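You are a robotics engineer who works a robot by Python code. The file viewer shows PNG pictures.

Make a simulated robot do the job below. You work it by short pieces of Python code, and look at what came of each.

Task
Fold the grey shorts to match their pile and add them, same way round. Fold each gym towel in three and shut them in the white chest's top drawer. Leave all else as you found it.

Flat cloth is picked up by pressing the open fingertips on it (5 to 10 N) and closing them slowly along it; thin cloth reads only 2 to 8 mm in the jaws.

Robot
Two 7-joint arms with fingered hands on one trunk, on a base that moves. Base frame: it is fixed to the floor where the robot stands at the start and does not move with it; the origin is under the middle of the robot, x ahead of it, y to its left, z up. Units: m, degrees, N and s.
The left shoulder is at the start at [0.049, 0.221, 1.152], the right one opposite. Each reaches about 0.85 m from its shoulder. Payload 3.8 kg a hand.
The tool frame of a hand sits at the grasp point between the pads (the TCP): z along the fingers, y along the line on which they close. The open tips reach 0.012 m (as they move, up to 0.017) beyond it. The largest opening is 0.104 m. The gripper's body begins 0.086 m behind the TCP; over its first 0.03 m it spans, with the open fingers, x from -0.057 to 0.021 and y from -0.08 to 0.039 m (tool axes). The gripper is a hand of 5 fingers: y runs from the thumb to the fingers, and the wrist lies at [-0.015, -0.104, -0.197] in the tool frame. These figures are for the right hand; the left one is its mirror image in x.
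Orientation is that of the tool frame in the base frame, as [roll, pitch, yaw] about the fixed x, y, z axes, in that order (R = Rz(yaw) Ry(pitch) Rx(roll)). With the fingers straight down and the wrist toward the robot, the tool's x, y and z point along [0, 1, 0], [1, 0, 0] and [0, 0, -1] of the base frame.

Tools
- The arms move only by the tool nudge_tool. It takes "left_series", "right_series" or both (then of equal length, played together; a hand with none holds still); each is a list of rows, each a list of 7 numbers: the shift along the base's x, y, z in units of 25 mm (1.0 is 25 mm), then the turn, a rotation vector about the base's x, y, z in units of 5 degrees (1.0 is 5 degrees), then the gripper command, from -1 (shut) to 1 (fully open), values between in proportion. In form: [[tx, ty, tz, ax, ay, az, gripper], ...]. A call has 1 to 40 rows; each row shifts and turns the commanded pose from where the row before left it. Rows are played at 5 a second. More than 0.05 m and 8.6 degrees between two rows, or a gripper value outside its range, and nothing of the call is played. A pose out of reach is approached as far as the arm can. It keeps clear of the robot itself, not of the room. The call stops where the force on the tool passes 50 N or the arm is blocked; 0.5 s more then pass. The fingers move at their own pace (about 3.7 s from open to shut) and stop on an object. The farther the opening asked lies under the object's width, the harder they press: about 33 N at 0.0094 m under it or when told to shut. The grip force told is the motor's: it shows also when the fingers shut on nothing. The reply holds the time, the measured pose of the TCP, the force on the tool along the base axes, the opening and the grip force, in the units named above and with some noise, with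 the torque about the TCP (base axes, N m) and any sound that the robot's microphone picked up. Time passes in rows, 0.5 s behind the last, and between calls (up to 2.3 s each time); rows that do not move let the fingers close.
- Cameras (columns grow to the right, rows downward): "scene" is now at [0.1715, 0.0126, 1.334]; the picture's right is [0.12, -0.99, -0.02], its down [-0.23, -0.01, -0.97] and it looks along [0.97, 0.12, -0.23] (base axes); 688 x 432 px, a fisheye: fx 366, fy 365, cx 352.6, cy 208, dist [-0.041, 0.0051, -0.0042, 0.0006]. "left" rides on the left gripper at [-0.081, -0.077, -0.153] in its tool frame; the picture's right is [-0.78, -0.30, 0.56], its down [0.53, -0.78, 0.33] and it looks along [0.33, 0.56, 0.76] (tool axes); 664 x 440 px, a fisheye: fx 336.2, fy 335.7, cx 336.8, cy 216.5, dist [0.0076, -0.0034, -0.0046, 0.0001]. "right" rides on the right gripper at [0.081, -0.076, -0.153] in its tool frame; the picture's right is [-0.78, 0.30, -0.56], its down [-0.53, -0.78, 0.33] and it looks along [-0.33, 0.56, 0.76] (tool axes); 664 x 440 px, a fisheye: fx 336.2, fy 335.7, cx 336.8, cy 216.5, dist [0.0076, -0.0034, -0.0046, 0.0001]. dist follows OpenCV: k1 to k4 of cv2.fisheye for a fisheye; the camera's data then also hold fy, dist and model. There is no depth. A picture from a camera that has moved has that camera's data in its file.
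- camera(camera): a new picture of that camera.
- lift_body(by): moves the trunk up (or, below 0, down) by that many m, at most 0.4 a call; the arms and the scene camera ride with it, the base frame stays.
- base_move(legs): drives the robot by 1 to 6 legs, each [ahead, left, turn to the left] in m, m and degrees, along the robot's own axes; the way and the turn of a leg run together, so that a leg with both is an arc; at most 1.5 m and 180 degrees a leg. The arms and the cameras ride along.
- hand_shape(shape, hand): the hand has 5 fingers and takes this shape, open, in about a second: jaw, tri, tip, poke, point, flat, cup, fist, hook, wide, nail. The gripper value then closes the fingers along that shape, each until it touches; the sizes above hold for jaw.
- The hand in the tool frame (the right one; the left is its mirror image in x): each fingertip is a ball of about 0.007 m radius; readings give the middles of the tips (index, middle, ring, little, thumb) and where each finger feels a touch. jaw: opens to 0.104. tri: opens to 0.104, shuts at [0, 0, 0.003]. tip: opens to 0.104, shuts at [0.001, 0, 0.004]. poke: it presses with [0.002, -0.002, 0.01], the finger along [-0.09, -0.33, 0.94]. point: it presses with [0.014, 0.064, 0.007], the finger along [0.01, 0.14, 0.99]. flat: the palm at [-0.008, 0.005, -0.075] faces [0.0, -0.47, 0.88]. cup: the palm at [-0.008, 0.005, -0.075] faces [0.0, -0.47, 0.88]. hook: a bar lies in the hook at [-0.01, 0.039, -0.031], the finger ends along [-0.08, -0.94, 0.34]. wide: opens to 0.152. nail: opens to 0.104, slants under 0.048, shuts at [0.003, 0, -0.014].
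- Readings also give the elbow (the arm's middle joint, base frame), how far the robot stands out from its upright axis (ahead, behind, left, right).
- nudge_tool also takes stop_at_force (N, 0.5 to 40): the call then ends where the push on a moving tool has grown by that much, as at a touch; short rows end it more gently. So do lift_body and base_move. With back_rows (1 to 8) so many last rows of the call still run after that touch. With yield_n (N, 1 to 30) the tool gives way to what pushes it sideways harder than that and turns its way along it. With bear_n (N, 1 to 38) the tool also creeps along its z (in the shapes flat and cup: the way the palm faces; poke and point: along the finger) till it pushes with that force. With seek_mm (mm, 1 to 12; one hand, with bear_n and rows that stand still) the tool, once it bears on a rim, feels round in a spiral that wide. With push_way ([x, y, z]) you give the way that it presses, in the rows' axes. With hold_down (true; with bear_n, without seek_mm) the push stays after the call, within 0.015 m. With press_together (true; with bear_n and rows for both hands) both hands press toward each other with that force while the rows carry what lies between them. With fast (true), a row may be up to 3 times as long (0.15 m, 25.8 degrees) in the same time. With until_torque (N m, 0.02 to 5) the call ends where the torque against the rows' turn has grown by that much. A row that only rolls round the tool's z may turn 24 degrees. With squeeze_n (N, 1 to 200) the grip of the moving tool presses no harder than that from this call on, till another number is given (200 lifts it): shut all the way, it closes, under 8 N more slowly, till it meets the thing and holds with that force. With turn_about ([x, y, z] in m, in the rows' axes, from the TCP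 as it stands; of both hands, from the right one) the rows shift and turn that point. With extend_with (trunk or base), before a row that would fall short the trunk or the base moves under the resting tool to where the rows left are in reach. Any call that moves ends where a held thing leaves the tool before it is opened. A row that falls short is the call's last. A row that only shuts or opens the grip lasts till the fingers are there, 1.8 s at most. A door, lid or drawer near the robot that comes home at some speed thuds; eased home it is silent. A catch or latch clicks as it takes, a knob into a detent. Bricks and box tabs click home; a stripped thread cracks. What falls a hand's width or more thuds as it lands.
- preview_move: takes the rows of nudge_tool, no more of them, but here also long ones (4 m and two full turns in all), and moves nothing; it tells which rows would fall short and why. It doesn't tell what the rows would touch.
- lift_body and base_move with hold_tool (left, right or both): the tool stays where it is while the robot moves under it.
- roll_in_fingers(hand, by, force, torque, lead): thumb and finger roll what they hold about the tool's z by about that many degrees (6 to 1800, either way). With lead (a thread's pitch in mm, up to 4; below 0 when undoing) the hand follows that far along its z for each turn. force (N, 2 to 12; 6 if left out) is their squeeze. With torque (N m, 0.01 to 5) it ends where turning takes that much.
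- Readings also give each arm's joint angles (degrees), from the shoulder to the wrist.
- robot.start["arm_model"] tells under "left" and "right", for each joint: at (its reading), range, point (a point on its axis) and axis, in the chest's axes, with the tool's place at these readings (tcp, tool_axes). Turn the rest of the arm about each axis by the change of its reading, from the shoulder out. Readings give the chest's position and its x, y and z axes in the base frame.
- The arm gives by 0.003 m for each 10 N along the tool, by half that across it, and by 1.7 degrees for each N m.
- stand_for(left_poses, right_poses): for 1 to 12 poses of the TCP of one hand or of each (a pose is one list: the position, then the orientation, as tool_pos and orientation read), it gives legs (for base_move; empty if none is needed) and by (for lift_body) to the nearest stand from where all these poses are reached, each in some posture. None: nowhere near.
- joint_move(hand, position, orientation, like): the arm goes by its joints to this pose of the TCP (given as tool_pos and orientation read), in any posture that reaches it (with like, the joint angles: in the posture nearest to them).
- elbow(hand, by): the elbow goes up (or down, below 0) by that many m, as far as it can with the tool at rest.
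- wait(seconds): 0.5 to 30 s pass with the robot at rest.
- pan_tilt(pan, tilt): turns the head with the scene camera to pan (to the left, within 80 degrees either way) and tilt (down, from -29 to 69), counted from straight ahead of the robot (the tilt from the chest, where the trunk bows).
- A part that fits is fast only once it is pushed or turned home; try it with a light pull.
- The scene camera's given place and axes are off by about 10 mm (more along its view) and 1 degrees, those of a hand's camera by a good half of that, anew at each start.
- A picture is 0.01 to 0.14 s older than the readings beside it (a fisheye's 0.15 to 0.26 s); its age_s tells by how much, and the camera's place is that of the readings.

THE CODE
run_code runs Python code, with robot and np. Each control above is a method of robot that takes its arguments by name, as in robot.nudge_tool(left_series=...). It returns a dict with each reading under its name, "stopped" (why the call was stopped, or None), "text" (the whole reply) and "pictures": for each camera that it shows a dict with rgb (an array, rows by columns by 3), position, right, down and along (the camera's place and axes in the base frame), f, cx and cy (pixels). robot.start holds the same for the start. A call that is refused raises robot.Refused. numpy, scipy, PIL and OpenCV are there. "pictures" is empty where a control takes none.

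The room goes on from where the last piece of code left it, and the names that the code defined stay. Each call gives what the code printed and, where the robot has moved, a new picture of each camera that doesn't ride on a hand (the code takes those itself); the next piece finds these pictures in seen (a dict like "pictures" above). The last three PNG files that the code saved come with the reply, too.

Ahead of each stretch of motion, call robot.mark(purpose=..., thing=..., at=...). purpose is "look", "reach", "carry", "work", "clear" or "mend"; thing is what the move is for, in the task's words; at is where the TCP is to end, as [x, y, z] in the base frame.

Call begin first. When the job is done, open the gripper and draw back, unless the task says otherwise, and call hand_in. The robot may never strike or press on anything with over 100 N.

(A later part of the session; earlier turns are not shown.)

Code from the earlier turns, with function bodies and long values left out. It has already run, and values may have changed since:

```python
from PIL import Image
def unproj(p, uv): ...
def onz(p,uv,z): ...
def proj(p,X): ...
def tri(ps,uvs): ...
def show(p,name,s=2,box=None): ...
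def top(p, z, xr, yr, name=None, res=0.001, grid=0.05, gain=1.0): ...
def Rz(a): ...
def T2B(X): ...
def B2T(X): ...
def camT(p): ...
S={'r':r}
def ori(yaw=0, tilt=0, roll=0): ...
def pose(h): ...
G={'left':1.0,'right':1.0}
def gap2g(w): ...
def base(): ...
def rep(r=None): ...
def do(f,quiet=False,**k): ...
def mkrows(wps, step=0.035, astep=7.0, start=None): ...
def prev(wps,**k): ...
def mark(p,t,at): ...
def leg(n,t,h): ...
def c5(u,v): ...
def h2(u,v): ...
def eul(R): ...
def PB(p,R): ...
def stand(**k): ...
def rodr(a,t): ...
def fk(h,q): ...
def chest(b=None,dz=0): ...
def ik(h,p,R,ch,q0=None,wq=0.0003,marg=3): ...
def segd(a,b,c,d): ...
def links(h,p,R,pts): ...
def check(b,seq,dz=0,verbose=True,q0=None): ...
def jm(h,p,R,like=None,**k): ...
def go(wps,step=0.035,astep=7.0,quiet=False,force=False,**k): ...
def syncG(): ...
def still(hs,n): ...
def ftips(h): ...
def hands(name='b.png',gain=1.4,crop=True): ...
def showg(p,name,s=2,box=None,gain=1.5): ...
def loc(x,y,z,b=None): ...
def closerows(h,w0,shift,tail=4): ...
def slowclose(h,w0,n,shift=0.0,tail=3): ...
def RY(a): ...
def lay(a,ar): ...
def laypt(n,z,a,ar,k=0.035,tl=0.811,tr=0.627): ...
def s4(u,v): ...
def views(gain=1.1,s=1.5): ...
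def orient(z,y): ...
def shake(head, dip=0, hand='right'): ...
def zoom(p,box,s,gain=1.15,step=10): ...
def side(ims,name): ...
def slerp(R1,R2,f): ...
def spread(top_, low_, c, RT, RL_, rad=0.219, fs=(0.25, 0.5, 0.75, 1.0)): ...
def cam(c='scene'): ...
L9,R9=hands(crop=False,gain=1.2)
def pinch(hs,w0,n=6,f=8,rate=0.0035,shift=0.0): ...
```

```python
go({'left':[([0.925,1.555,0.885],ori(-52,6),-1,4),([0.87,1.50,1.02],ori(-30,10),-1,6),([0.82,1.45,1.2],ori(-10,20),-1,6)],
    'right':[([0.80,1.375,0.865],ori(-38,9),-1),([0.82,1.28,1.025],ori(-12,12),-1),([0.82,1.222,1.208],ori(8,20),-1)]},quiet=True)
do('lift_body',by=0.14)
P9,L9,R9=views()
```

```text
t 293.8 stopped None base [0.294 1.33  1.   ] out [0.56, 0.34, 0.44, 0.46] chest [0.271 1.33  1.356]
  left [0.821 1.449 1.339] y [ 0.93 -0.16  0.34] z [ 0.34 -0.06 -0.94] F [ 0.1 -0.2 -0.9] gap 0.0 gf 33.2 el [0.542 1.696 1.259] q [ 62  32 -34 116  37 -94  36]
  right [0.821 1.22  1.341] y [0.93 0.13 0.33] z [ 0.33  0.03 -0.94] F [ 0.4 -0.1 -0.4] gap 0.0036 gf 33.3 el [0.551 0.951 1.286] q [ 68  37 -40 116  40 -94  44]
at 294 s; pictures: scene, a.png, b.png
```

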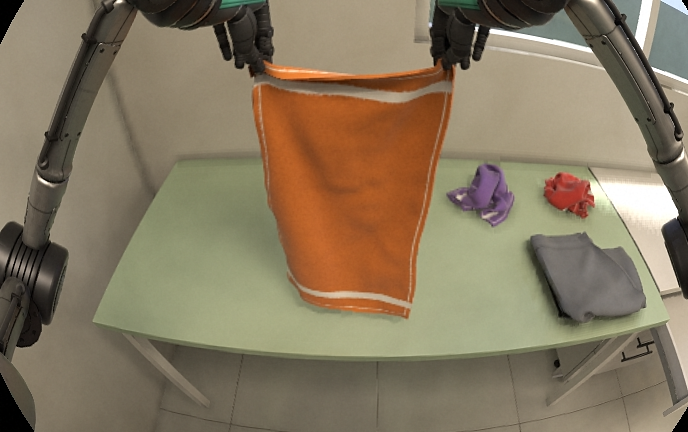

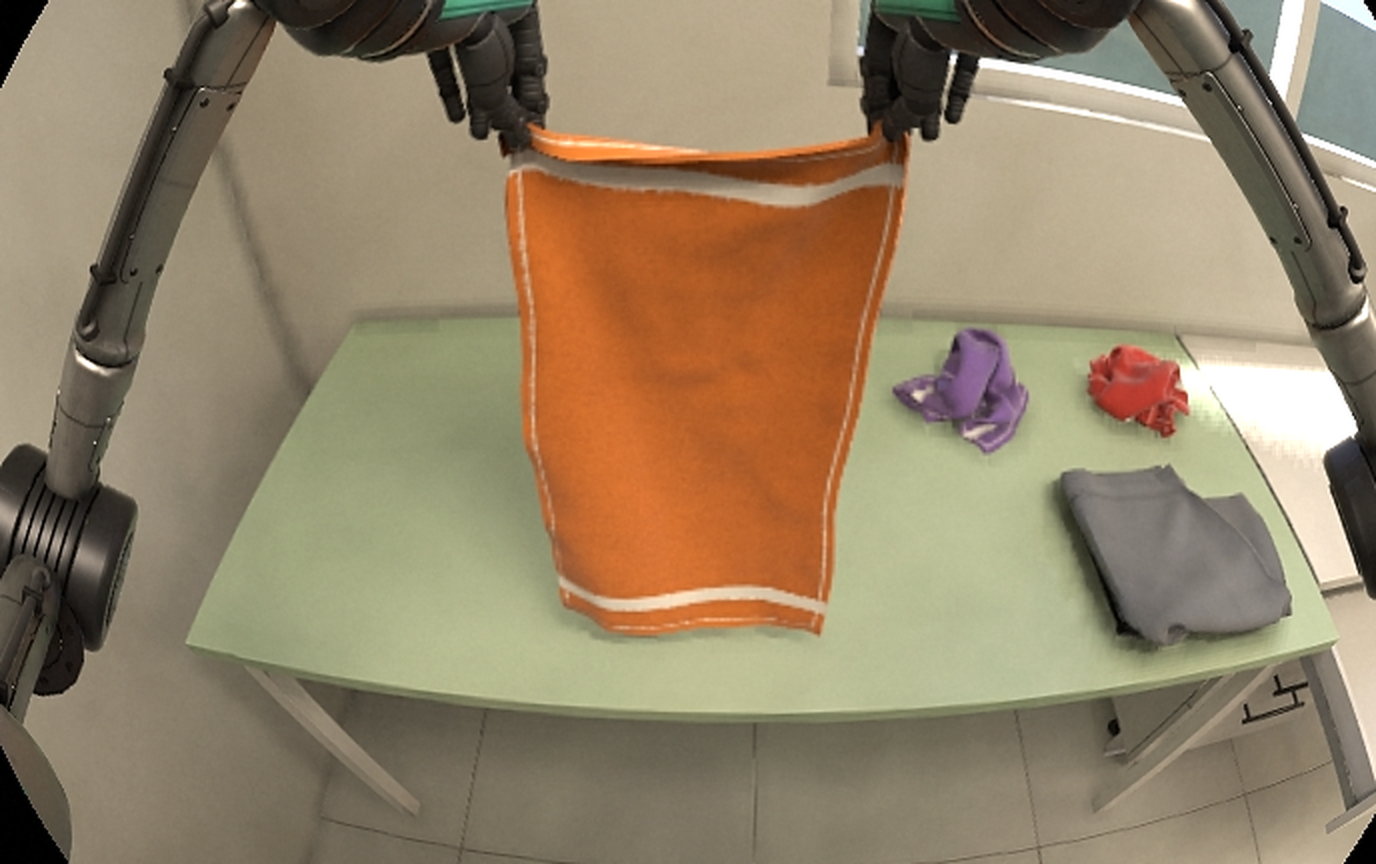

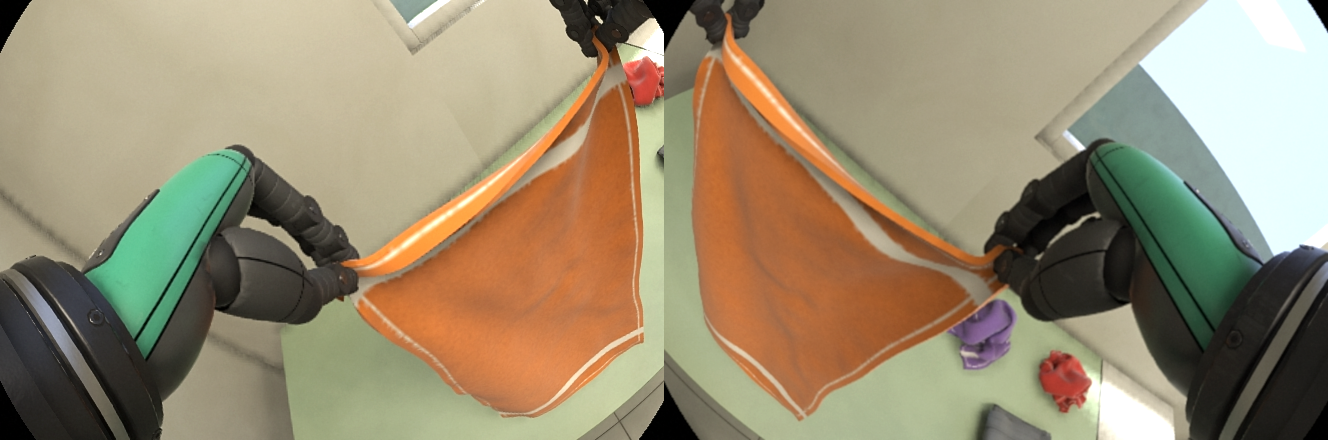

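```python
mark('work','orange gym towel',[1.12,1.217,0.85])
def two(n,z,tl,tr,tilt=0,yaw=8,g=-1,nmin=1,dzr=0.008):
    return ([n,tl,z],ori(-yaw,tilt),g,nmin),([n,tr,z+dzr],ori(yaw,tilt),g,nmin)
def W2(pts): return {'left':[p[0] for p in pts],'right':[p[1] for p in pts]}
do('base_move',legs=[leg(0.19,1.34,0)],quiet=True)
tl,tr=1.458,1.222
go(W2([two(0.625,1.30,tl,tr,20),two(0.625,1.14,tl,tr,10)]),quiet=True)
do('lift_body',by=-0.2)
P9,L9,R9=views()
```

```text
t 301.9 stopped None base [0.197 1.34  0.   ] out [0.48, 0.36, 0.45, 0.46] chest [0.204 1.339 1.153]
  left [0.625 1.459 0.942] y [ 0.98 -0.13  0.18] z [ 0.18 -0.03 -0.98] F [ 0.2 -1.5 -0.7] gap 0.0 gf 33.2 el [0.351 1.724 0.928] q [ 28  37 -29 143  18 -96  41]
  right [0.624 1.224 0.951] y [0.98 0.14 0.18] z [ 0.17  0.03 -0.98] F [-0.1  1.5 -0.6] gap 0.0036 gf 33.0 el [0.368 0.942 0.948] q [ 34  40 -33 142  22 -96  46]
at 302 s; pictures: scene, a.png, b.png
```

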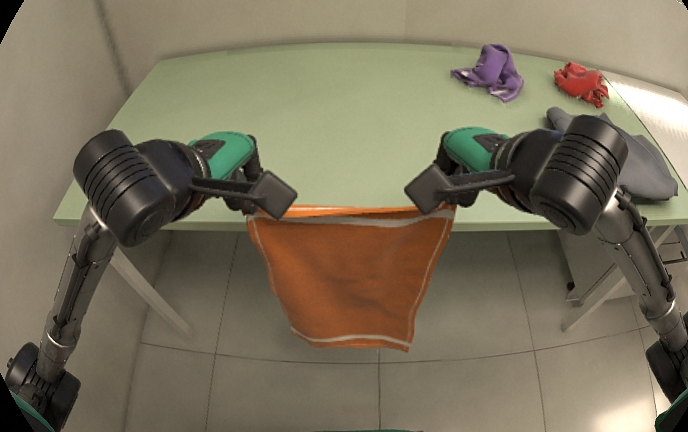

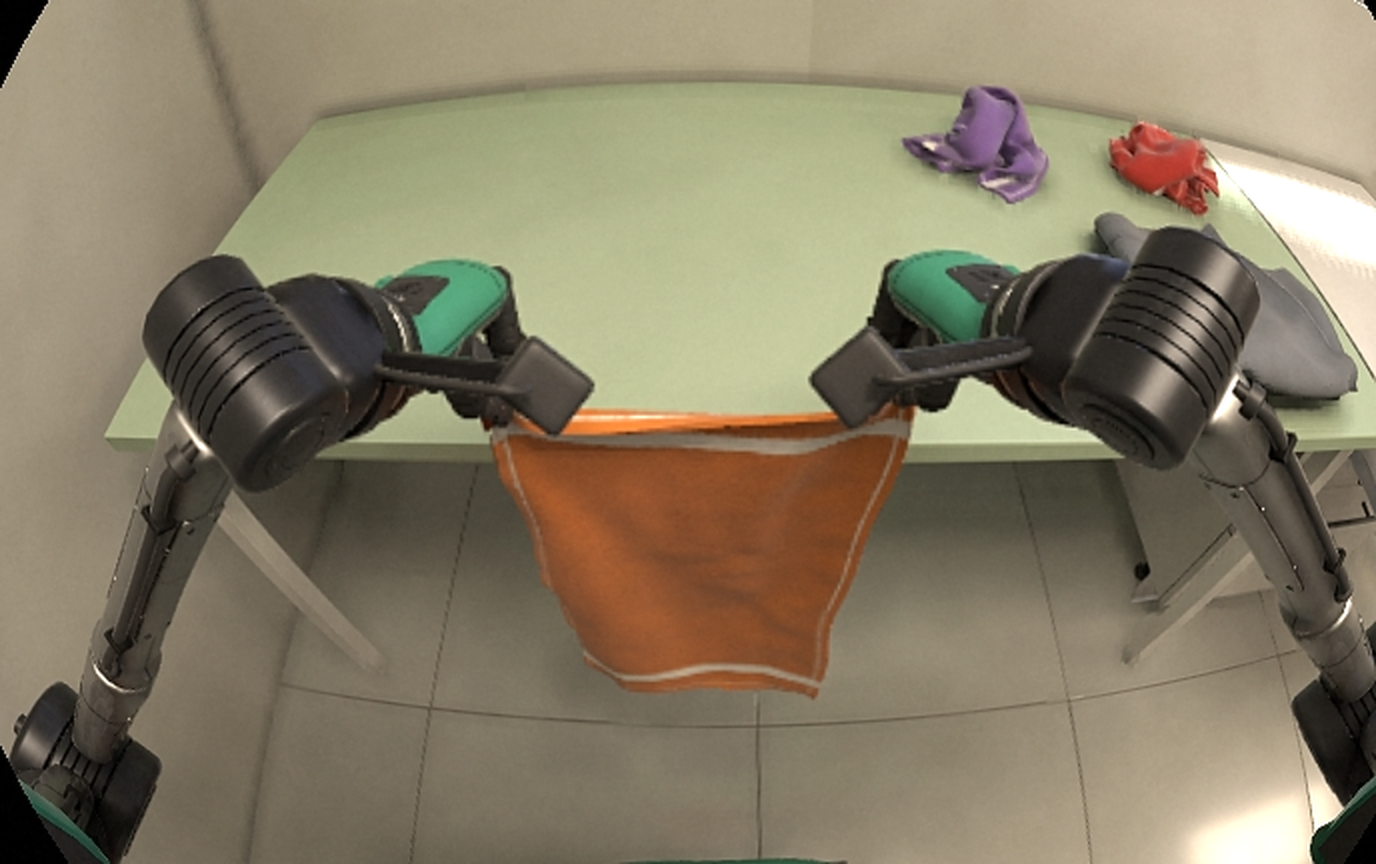

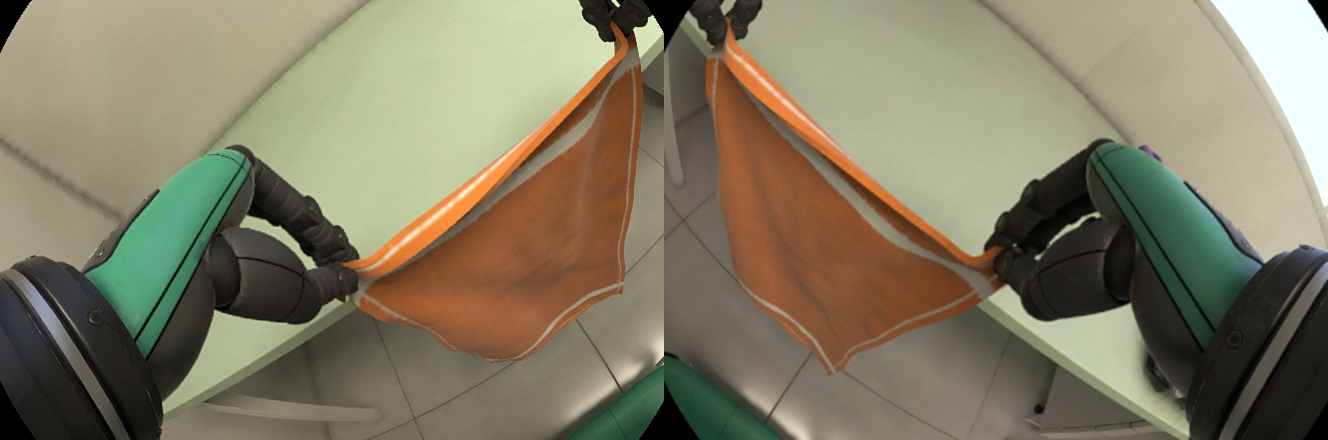

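```python
tl,tr=1.457,1.224
go(W2([two(0.70,0.875,tl,tr,3),two(0.865,0.85,tl,tr,0)]),step=0.022,quiet=True)
P9=cam();showg(P9,'c.png',1.5,None,1.1)
do('base_move',legs=[leg(0.42,1.34,0)])
do('pan_tilt',pan=0,tilt=50,quiet=True)
P9,L9,R9=views()
```

```text
t 311.1 stopped None base [0.419 1.339 0.1  ] out [0.72, 0.36, 0.36, 0.37] chest [0.431 1.339 1.153]
  left [1.091 1.457 0.847] y [ 0.99 -0.14 -0.01] z [-0.01  0.   -1.  ] F [ 0.   0.  -0.5] gap 0.0 gf 32.9 el [0.699 1.621 0.974] q [ 56  15 -35  72  24 -72  20]
  right [1.091 1.224 0.856] y [0.99 0.14 0.  ] z [-0.  0. -1.] F [ 0.   0.2 -0.7] gap 0.0036 gf 33.4 el [0.701 1.048 0.983] q [ 58  17 -39  73  27 -72  22]
at 312 s; pictures: scene, c.png, a.png, b.png
```

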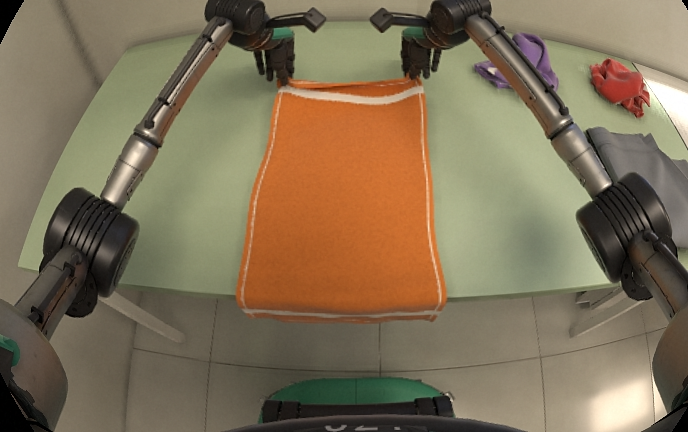

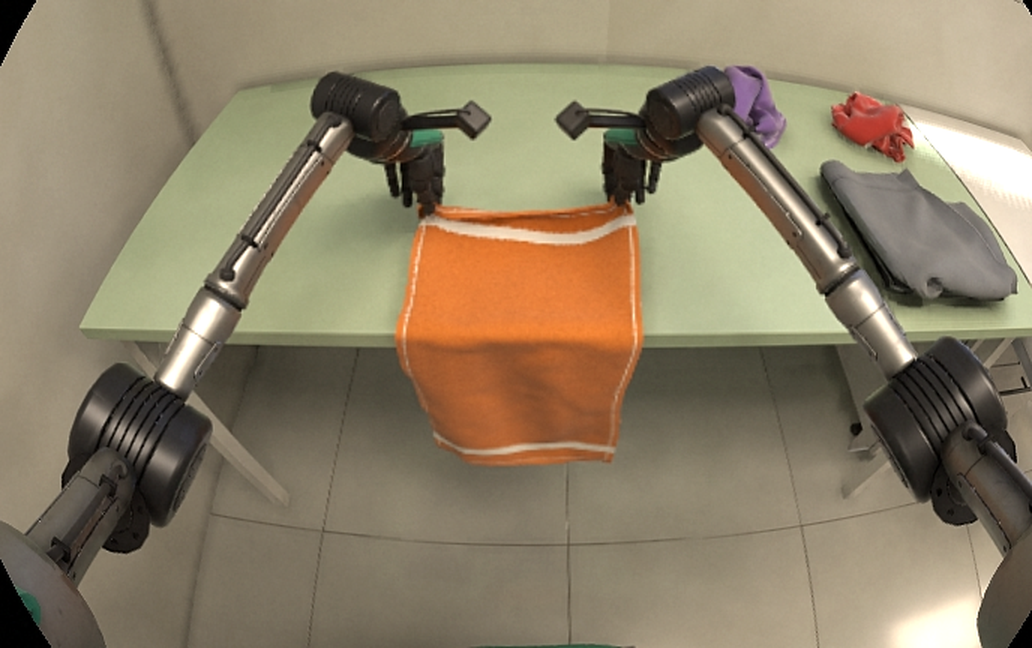

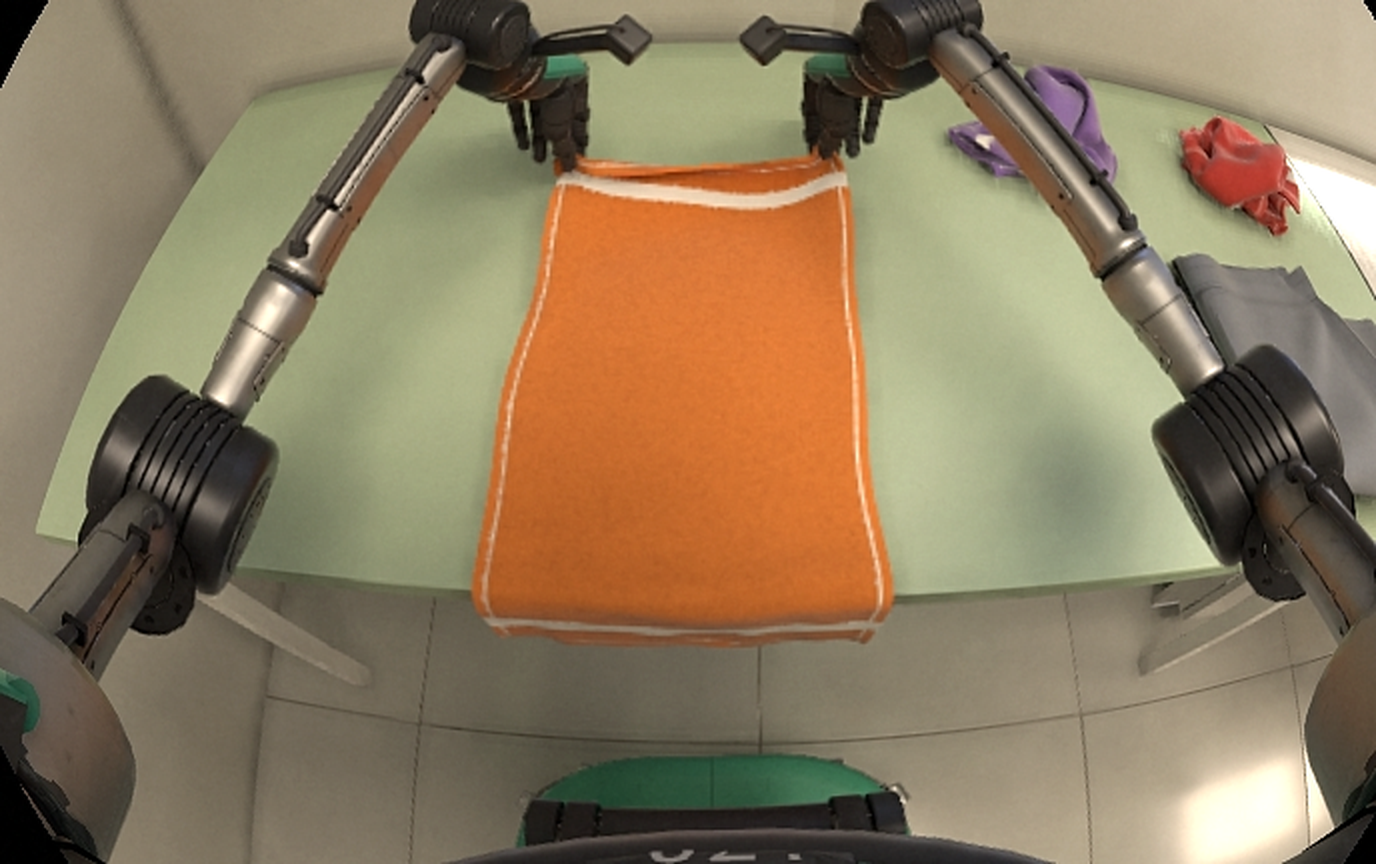

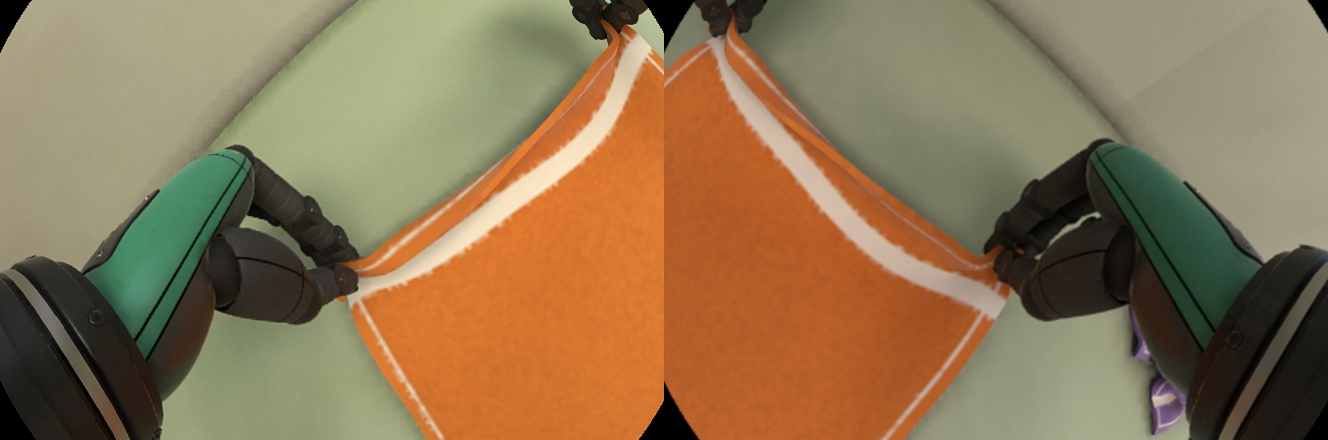

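```python
go(W2([two(1.12,0.838,tl,tr,0,nmin=3)]),quiet=True)
P9=cam(); top(P9,0.803,(0.6,1.2),(1.1,1.6),'c.png',res=0.0006,grid=0.05,gain=1.1)
rep()
```

```text
t 313.3 stopped None base [0.419 1.339 0.1  ] out [0.75, 0.36, 0.34, 0.35] chest [0.431 1.339 1.153]
  left [1.12  1.457 0.838] y [ 0.99 -0.14 -0.  ] z [-0.  0. -1.] F [-0.2 -0.2 -0.6] gap 0.0 gf 33.4 el [0.714 1.602 0.99 ] q [ 60  12 -35  61  24 -67  17]
  right [1.12  1.224 0.845] y [ 0.99  0.14 -0.  ] z [-0.  0. -1.] F [ 0.2 -0.  -0.3] gap 0.0036 gf 33.2 el [0.716 1.069 0.998] q [ 62  13 -39  61  28 -67  19]
   left joints allow a turn about the tool's z of: [50.0, -60.0] | right joints allow a turn about the tool's z of: [60.0, -50.0]
at 313 s; pictures: scene, c.png
```

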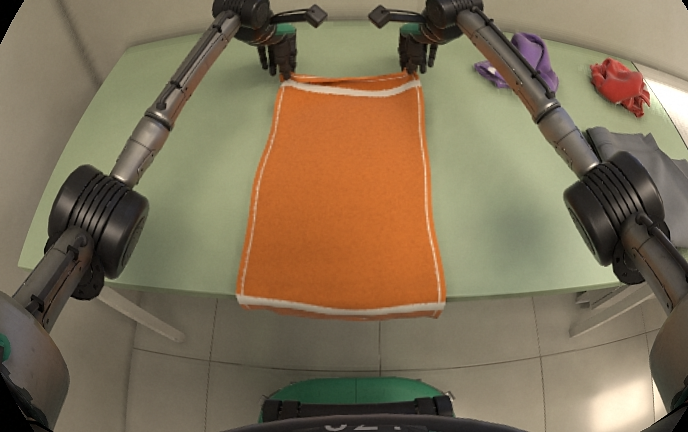

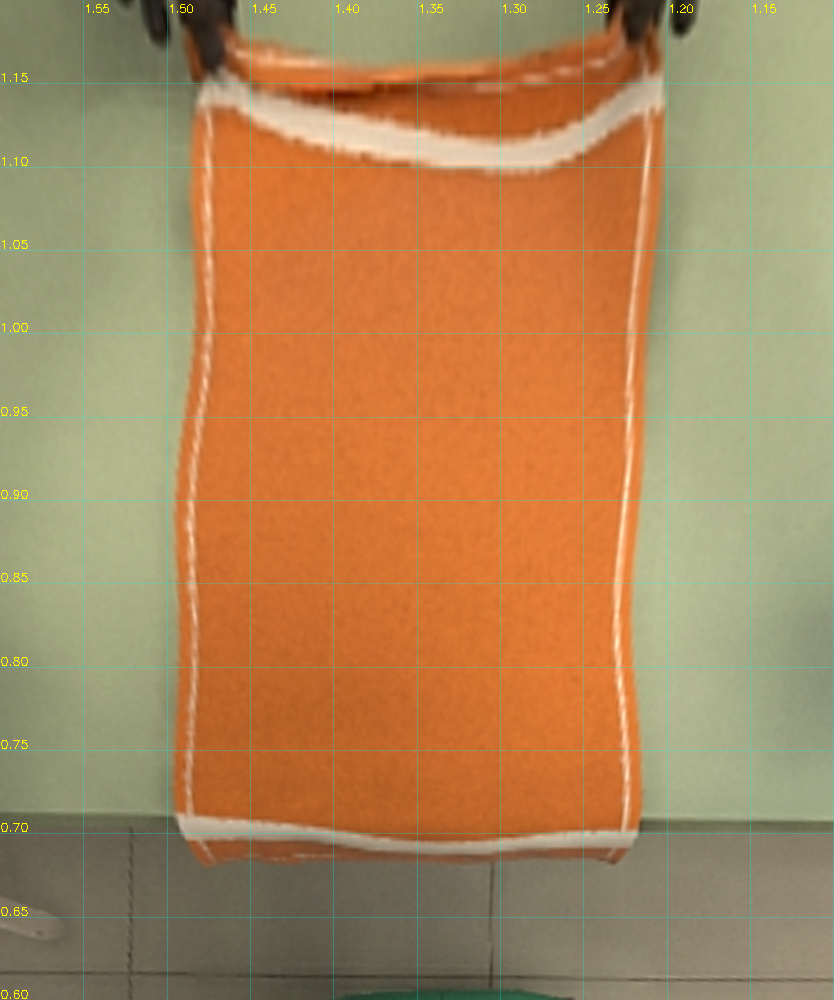

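```python
P,L,R=views()
print(pose('left'),pose('right'),base())
```

```text
(array([1.12 , 1.457, 0.838]), array([[ 0.137,  0.991, -0.001],
       [ 0.991, -0.137,  0.002],
       [ 0.002, -0.002, -1.   ]])) (array([1.12 , 1.224, 0.845]), array([[-0.143,  0.99 , -0.002],
       [ 0.99 ,  0.143,  0.001],
       [ 0.002, -0.002, -1.   ]])) [0.419 1.339 0.1  ]
at 314 s; pictures: a.png, b.png
```

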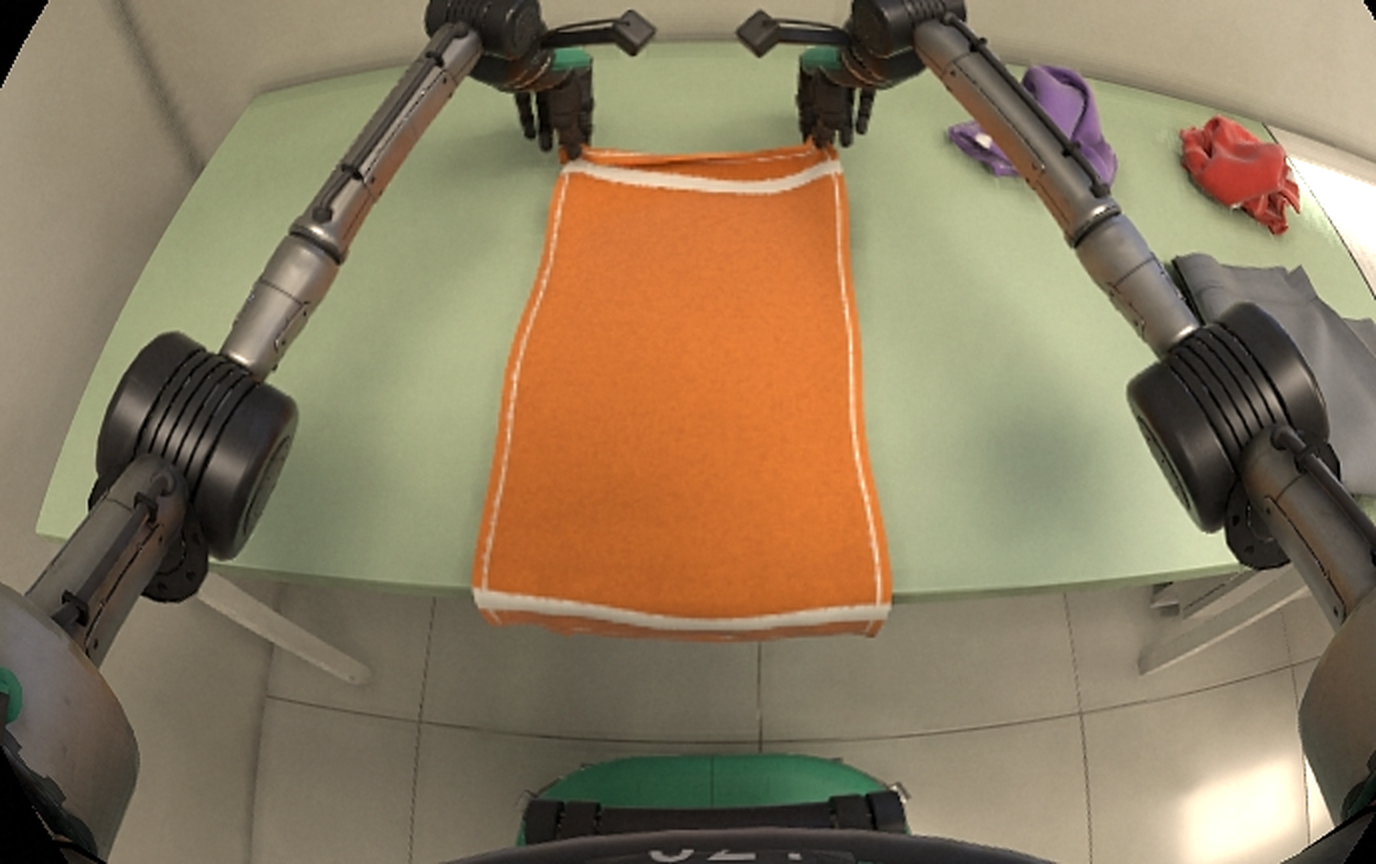

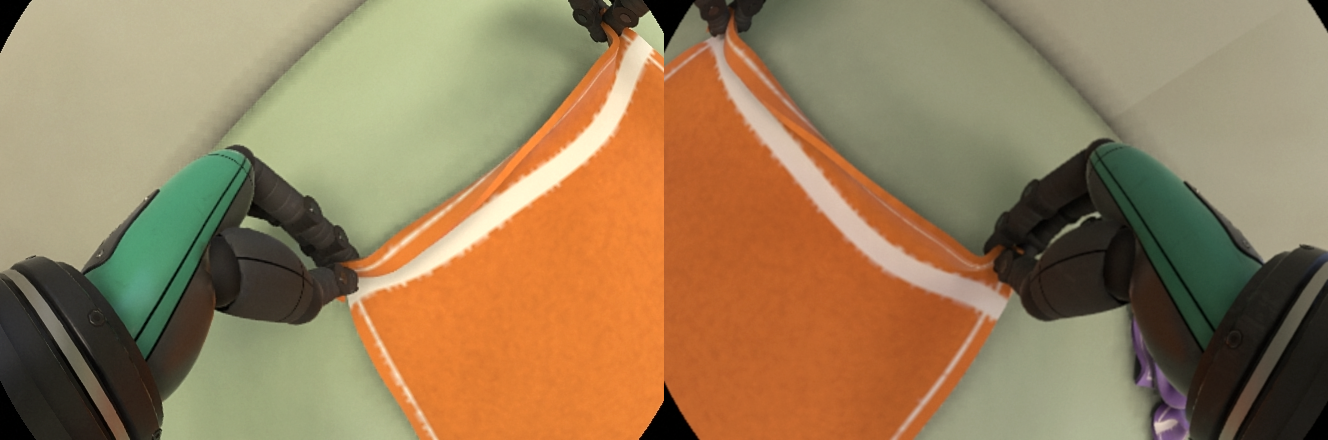

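```python
side([zoom(L,(280,180,440,340),4),zoom(R,(260,180,420,340),4)],'a.png')
showg(P,'b.png',4,(240,30,460,130),1.2)
top(P,0.802,(0.6,1.25),(1.1,1.6),'c.png',res=0.0007)
print(S['r']['text'])
```

```text
clock: 313.3
left_tool_pos: [0.7782, 1.6647, 0.8383]
left_orientation: [-179.9, -0.1, 94.6]
left_ft_force: [-0.2, -0.2, -0.6]
left_torque: [-0.01, -0.06, 0.0]
left_finger_gap: 0.0
left_gripper_force: 33.4
left_shape: jaw
left_fingertips: [[-0.0074, 0.0056, 0.0047], [0.0063, 0.0071, 0.0051], [0.0274, 0.0004, -0.0001], [0.0417, 0.002, -0.0122], [-0.001, -0.006, 0.0025]]
left_joint angles: [60.4, 11.8, -35.2, 61.1, 24.3, -66.9, 17.1]
left_elbow: [0.3501, 1.7189, 0.9899]
right_tool_pos: [0.8285, 1.4375, 0.845]
right_orientation: [-179.9, -0.1, 110.7]
right_ft_force: [0.2, 0.0, -0.3]
right_torque: [0.04, 0.03, 0.02]
right_finger_gap: 0.0036
right_gripper_force: 33.2
right_shape: jaw
right_fingertips: [[0.0062, 0.0102, 0.0041], [-0.0104, 0.0098, 0.0038], [-0.0277, 0.0045, 0.0012], [-0.0417, 0.0072, -0.0117], [-0.001, 0.0032, -0.0023]]
right_joint angles: [62.4, 13.1, -38.9, 61.1, 27.5, -66.7, 18.7]
right_elbow: [0.4679, 1.199, 0.9981]
left joints allow a turn about the tool's z of: [50.0, -60.0]
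right joints allow a turn about the tool's z of: [60.0, -50.0]
trunk travel left (down, up): [-0.226, 0.231]
robot x, y, heading: [0.1195, 1.3982, 12.6]
stands out: [0.75, 0.36, 0.34, 0.35]
chest position: [0.1305, 1.4006, 1.1529]
chest axes: [[0.967, 0.2123, -0.1407], [-0.2145, 0.9767, 0.0], [0.1374, 0.0302, 0.9901]]
head pan, tilt: [0.0, 50.0]
at 314 s; pictures: a.png, b.png, c.png
```

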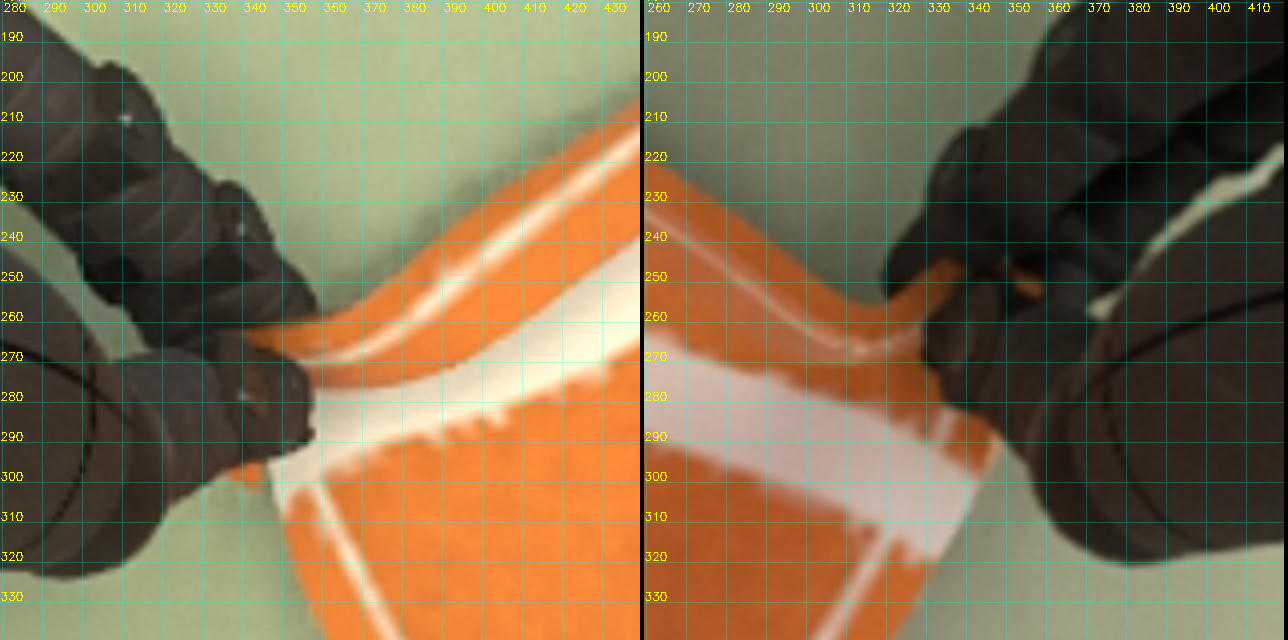

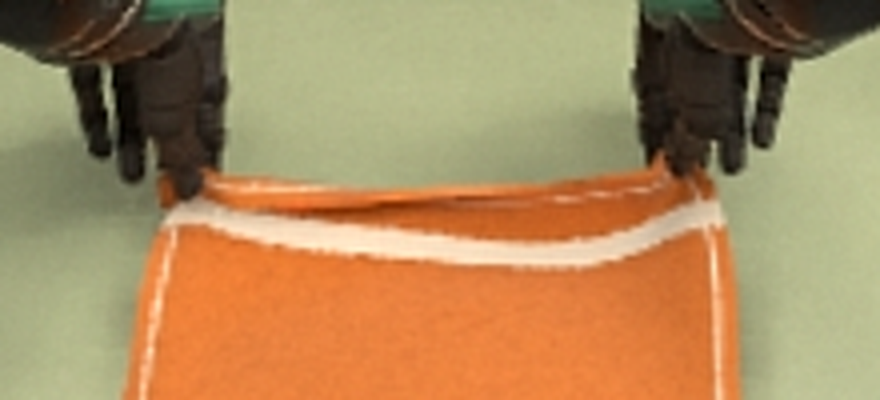

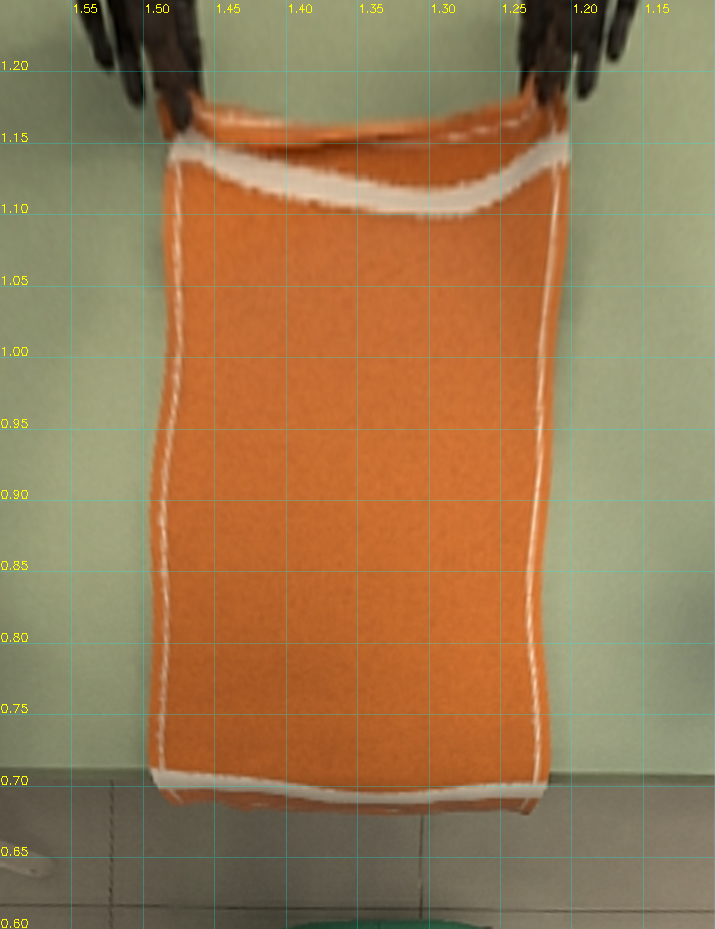

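```python
mark('work','orange gym towel',[1.195,1.466,0.835])
go(W2([two(1.14,0.835,1.466,1.225,tilt=4)]),step=0.02,quiet=True)
do('base_move',legs=[leg(0.474,1.339,0.1)])
P,L,R=views()
top(P,0.802,(0.6,1.3),(1.1,1.6),'c.png',res=0.0007)
```

```text
t 316.2 stopped None base [ 0.474  1.338 -0.3  ] out [0.77, 0.32, 0.34, 0.34] chest [0.489 1.339 1.153]
  left [1.198 1.466 0.833] y [ 0.99 -0.14  0.07] z [ 0.07 -0.01 -1.  ] F [ 0.5 -2.9 -0.8] gap 0.0 gf 33.0 el [0.77  1.603 0.991] q [ 60  12 -35  58  24 -60  16]
  right [1.198 1.226 0.842] y [0.99 0.13 0.07] z [ 0.07  0.01 -1.  ] F [ 0.3  3.2 -0.8] gap 0.0036 gf 33.0 el [0.775 1.076 1.   ] q [ 63  12 -39  58  25 -61  19]
at 316 s; pictures: scene, a.png, b.png, c.png
```

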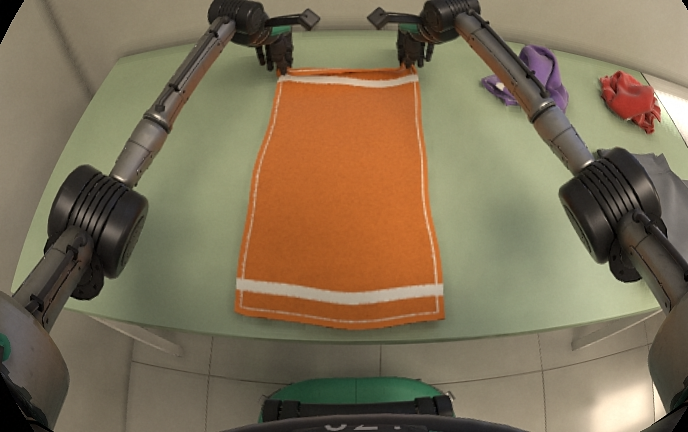

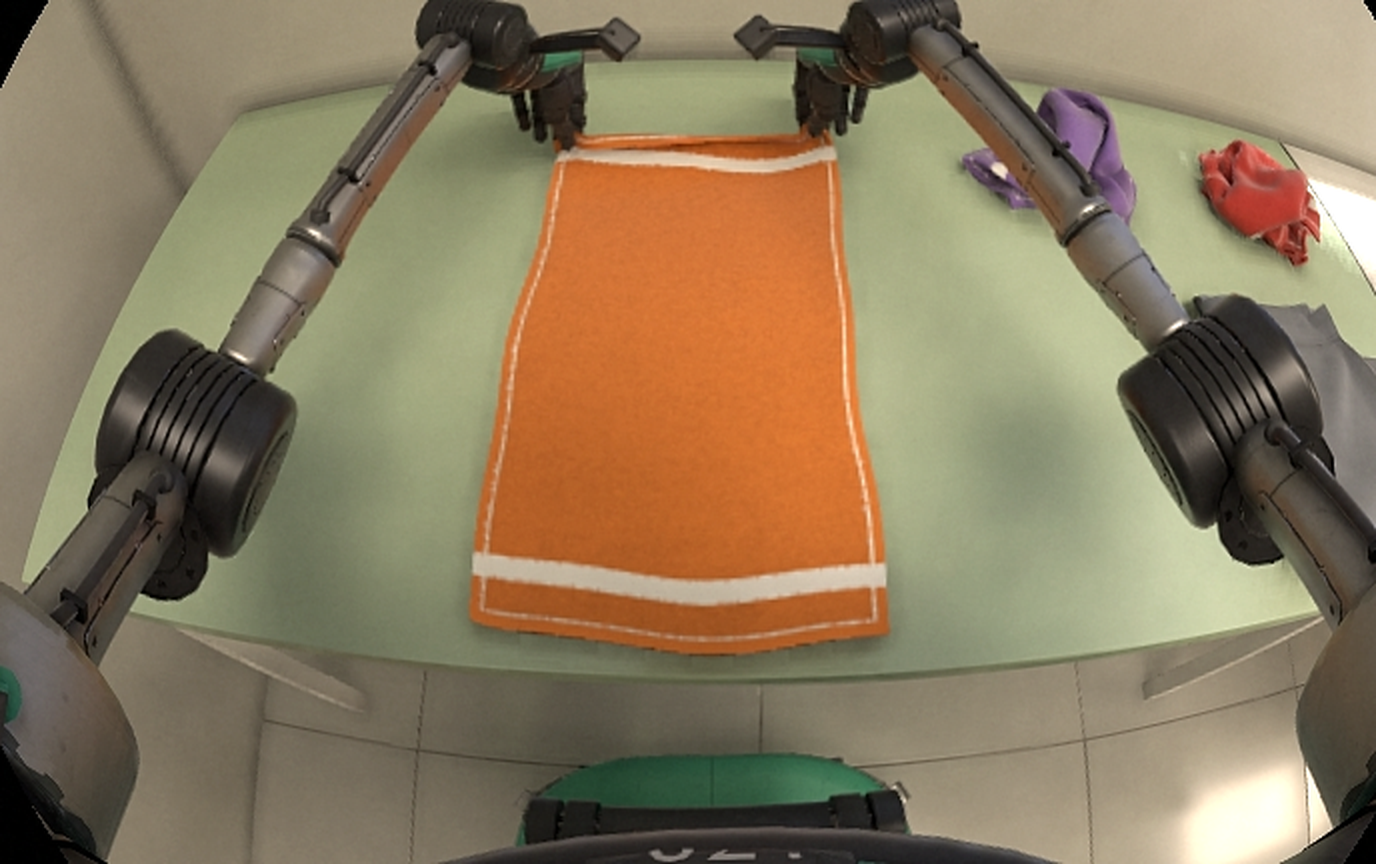

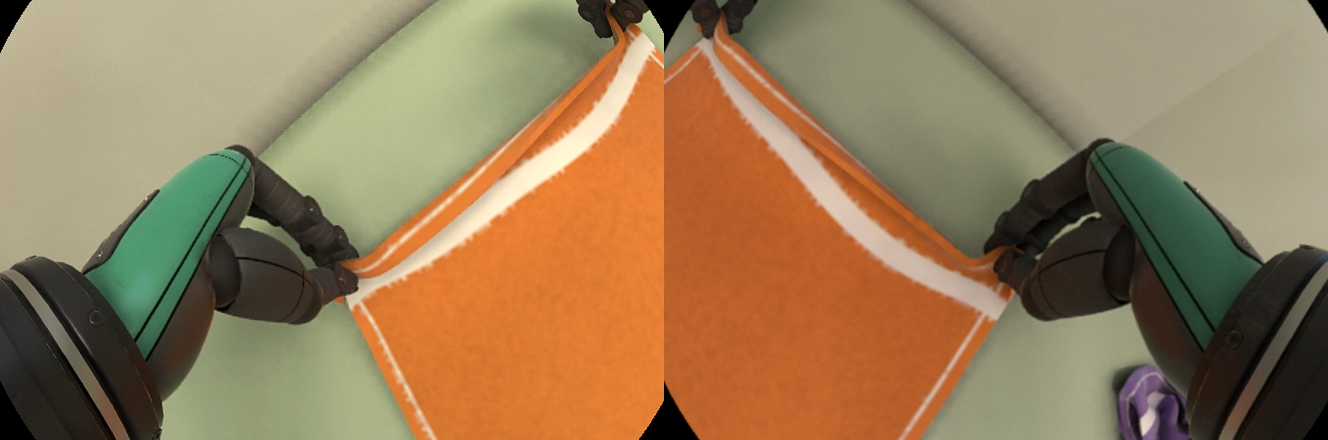

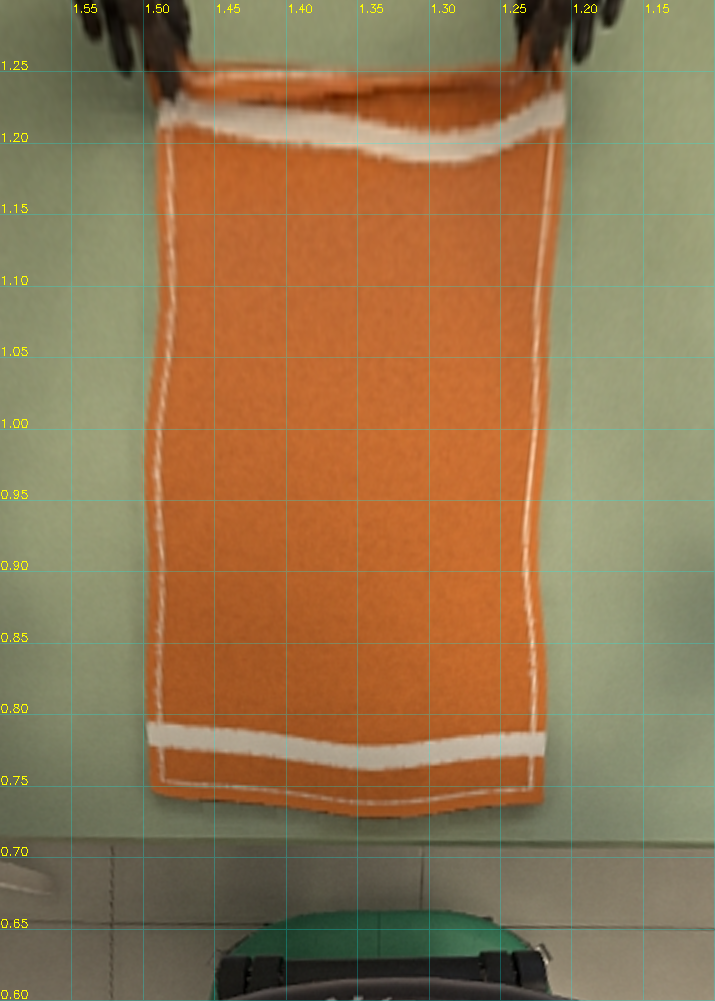

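```python
mark('work','orange gym towel',[0.935,1.467,0.828])
go(W2([two(1.178,0.872,1.465,1.229,tilt=10),two(1.138,0.90,1.465,1.229,tilt=18)]),step=0.022,quiet=True)
do('base_move',legs=[leg(0.337,1.342,-0.3)],quiet=True)
P0=cam()
a=two(0.965,0.872,1.469,1.233,tilt=28); b=two(0.935,0.832,1.470,1.234,tilt=35)
w=W2([a,b]); w['right'][1][0][0]=0.924; w['right'][0][0][0]=0.959
go(w,step=0.018)
P,L,R=views()
side([top(P0,0.802,(0.6,1.3),(1.1,1.6),None,res=0.0008),top(P,0.805,(0.6,1.3),(1.1,1.6),None,res=0.0008)],'c.png')
```

```text
t 321.8 stopped None base [0.345 1.343 0.2  ] out [0.63, 0.36, 0.41, 0.42] chest [0.351 1.341 1.153]
  left [0.936 1.469 0.832] y [ 0.81 -0.11  0.58] z [ 0.57 -0.08 -0.82] F [ 0.9 -1.9 -0.4] gap 0.0 gf 33.6 el [0.46  1.677 0.887] q [ 18  26 -28 108 -11 -39  41]
  right [0.925 1.234 0.84 ] y [0.81 0.12 0.57] z [ 0.56  0.08 -0.82] F [ 0.7  2.3 -0.3] gap 0.0036 gf 33.3 el [0.471 0.994 0.895] q [ 20  29 -34 110 -15 -44  48]
   left joints allow a turn about the tool's z of: [50.0, -60.0] | right joints allow a turn about the tool's z of: [70.0, -60.0]
at 322 s; pictures: scene, a.png, b.png, c.png
```

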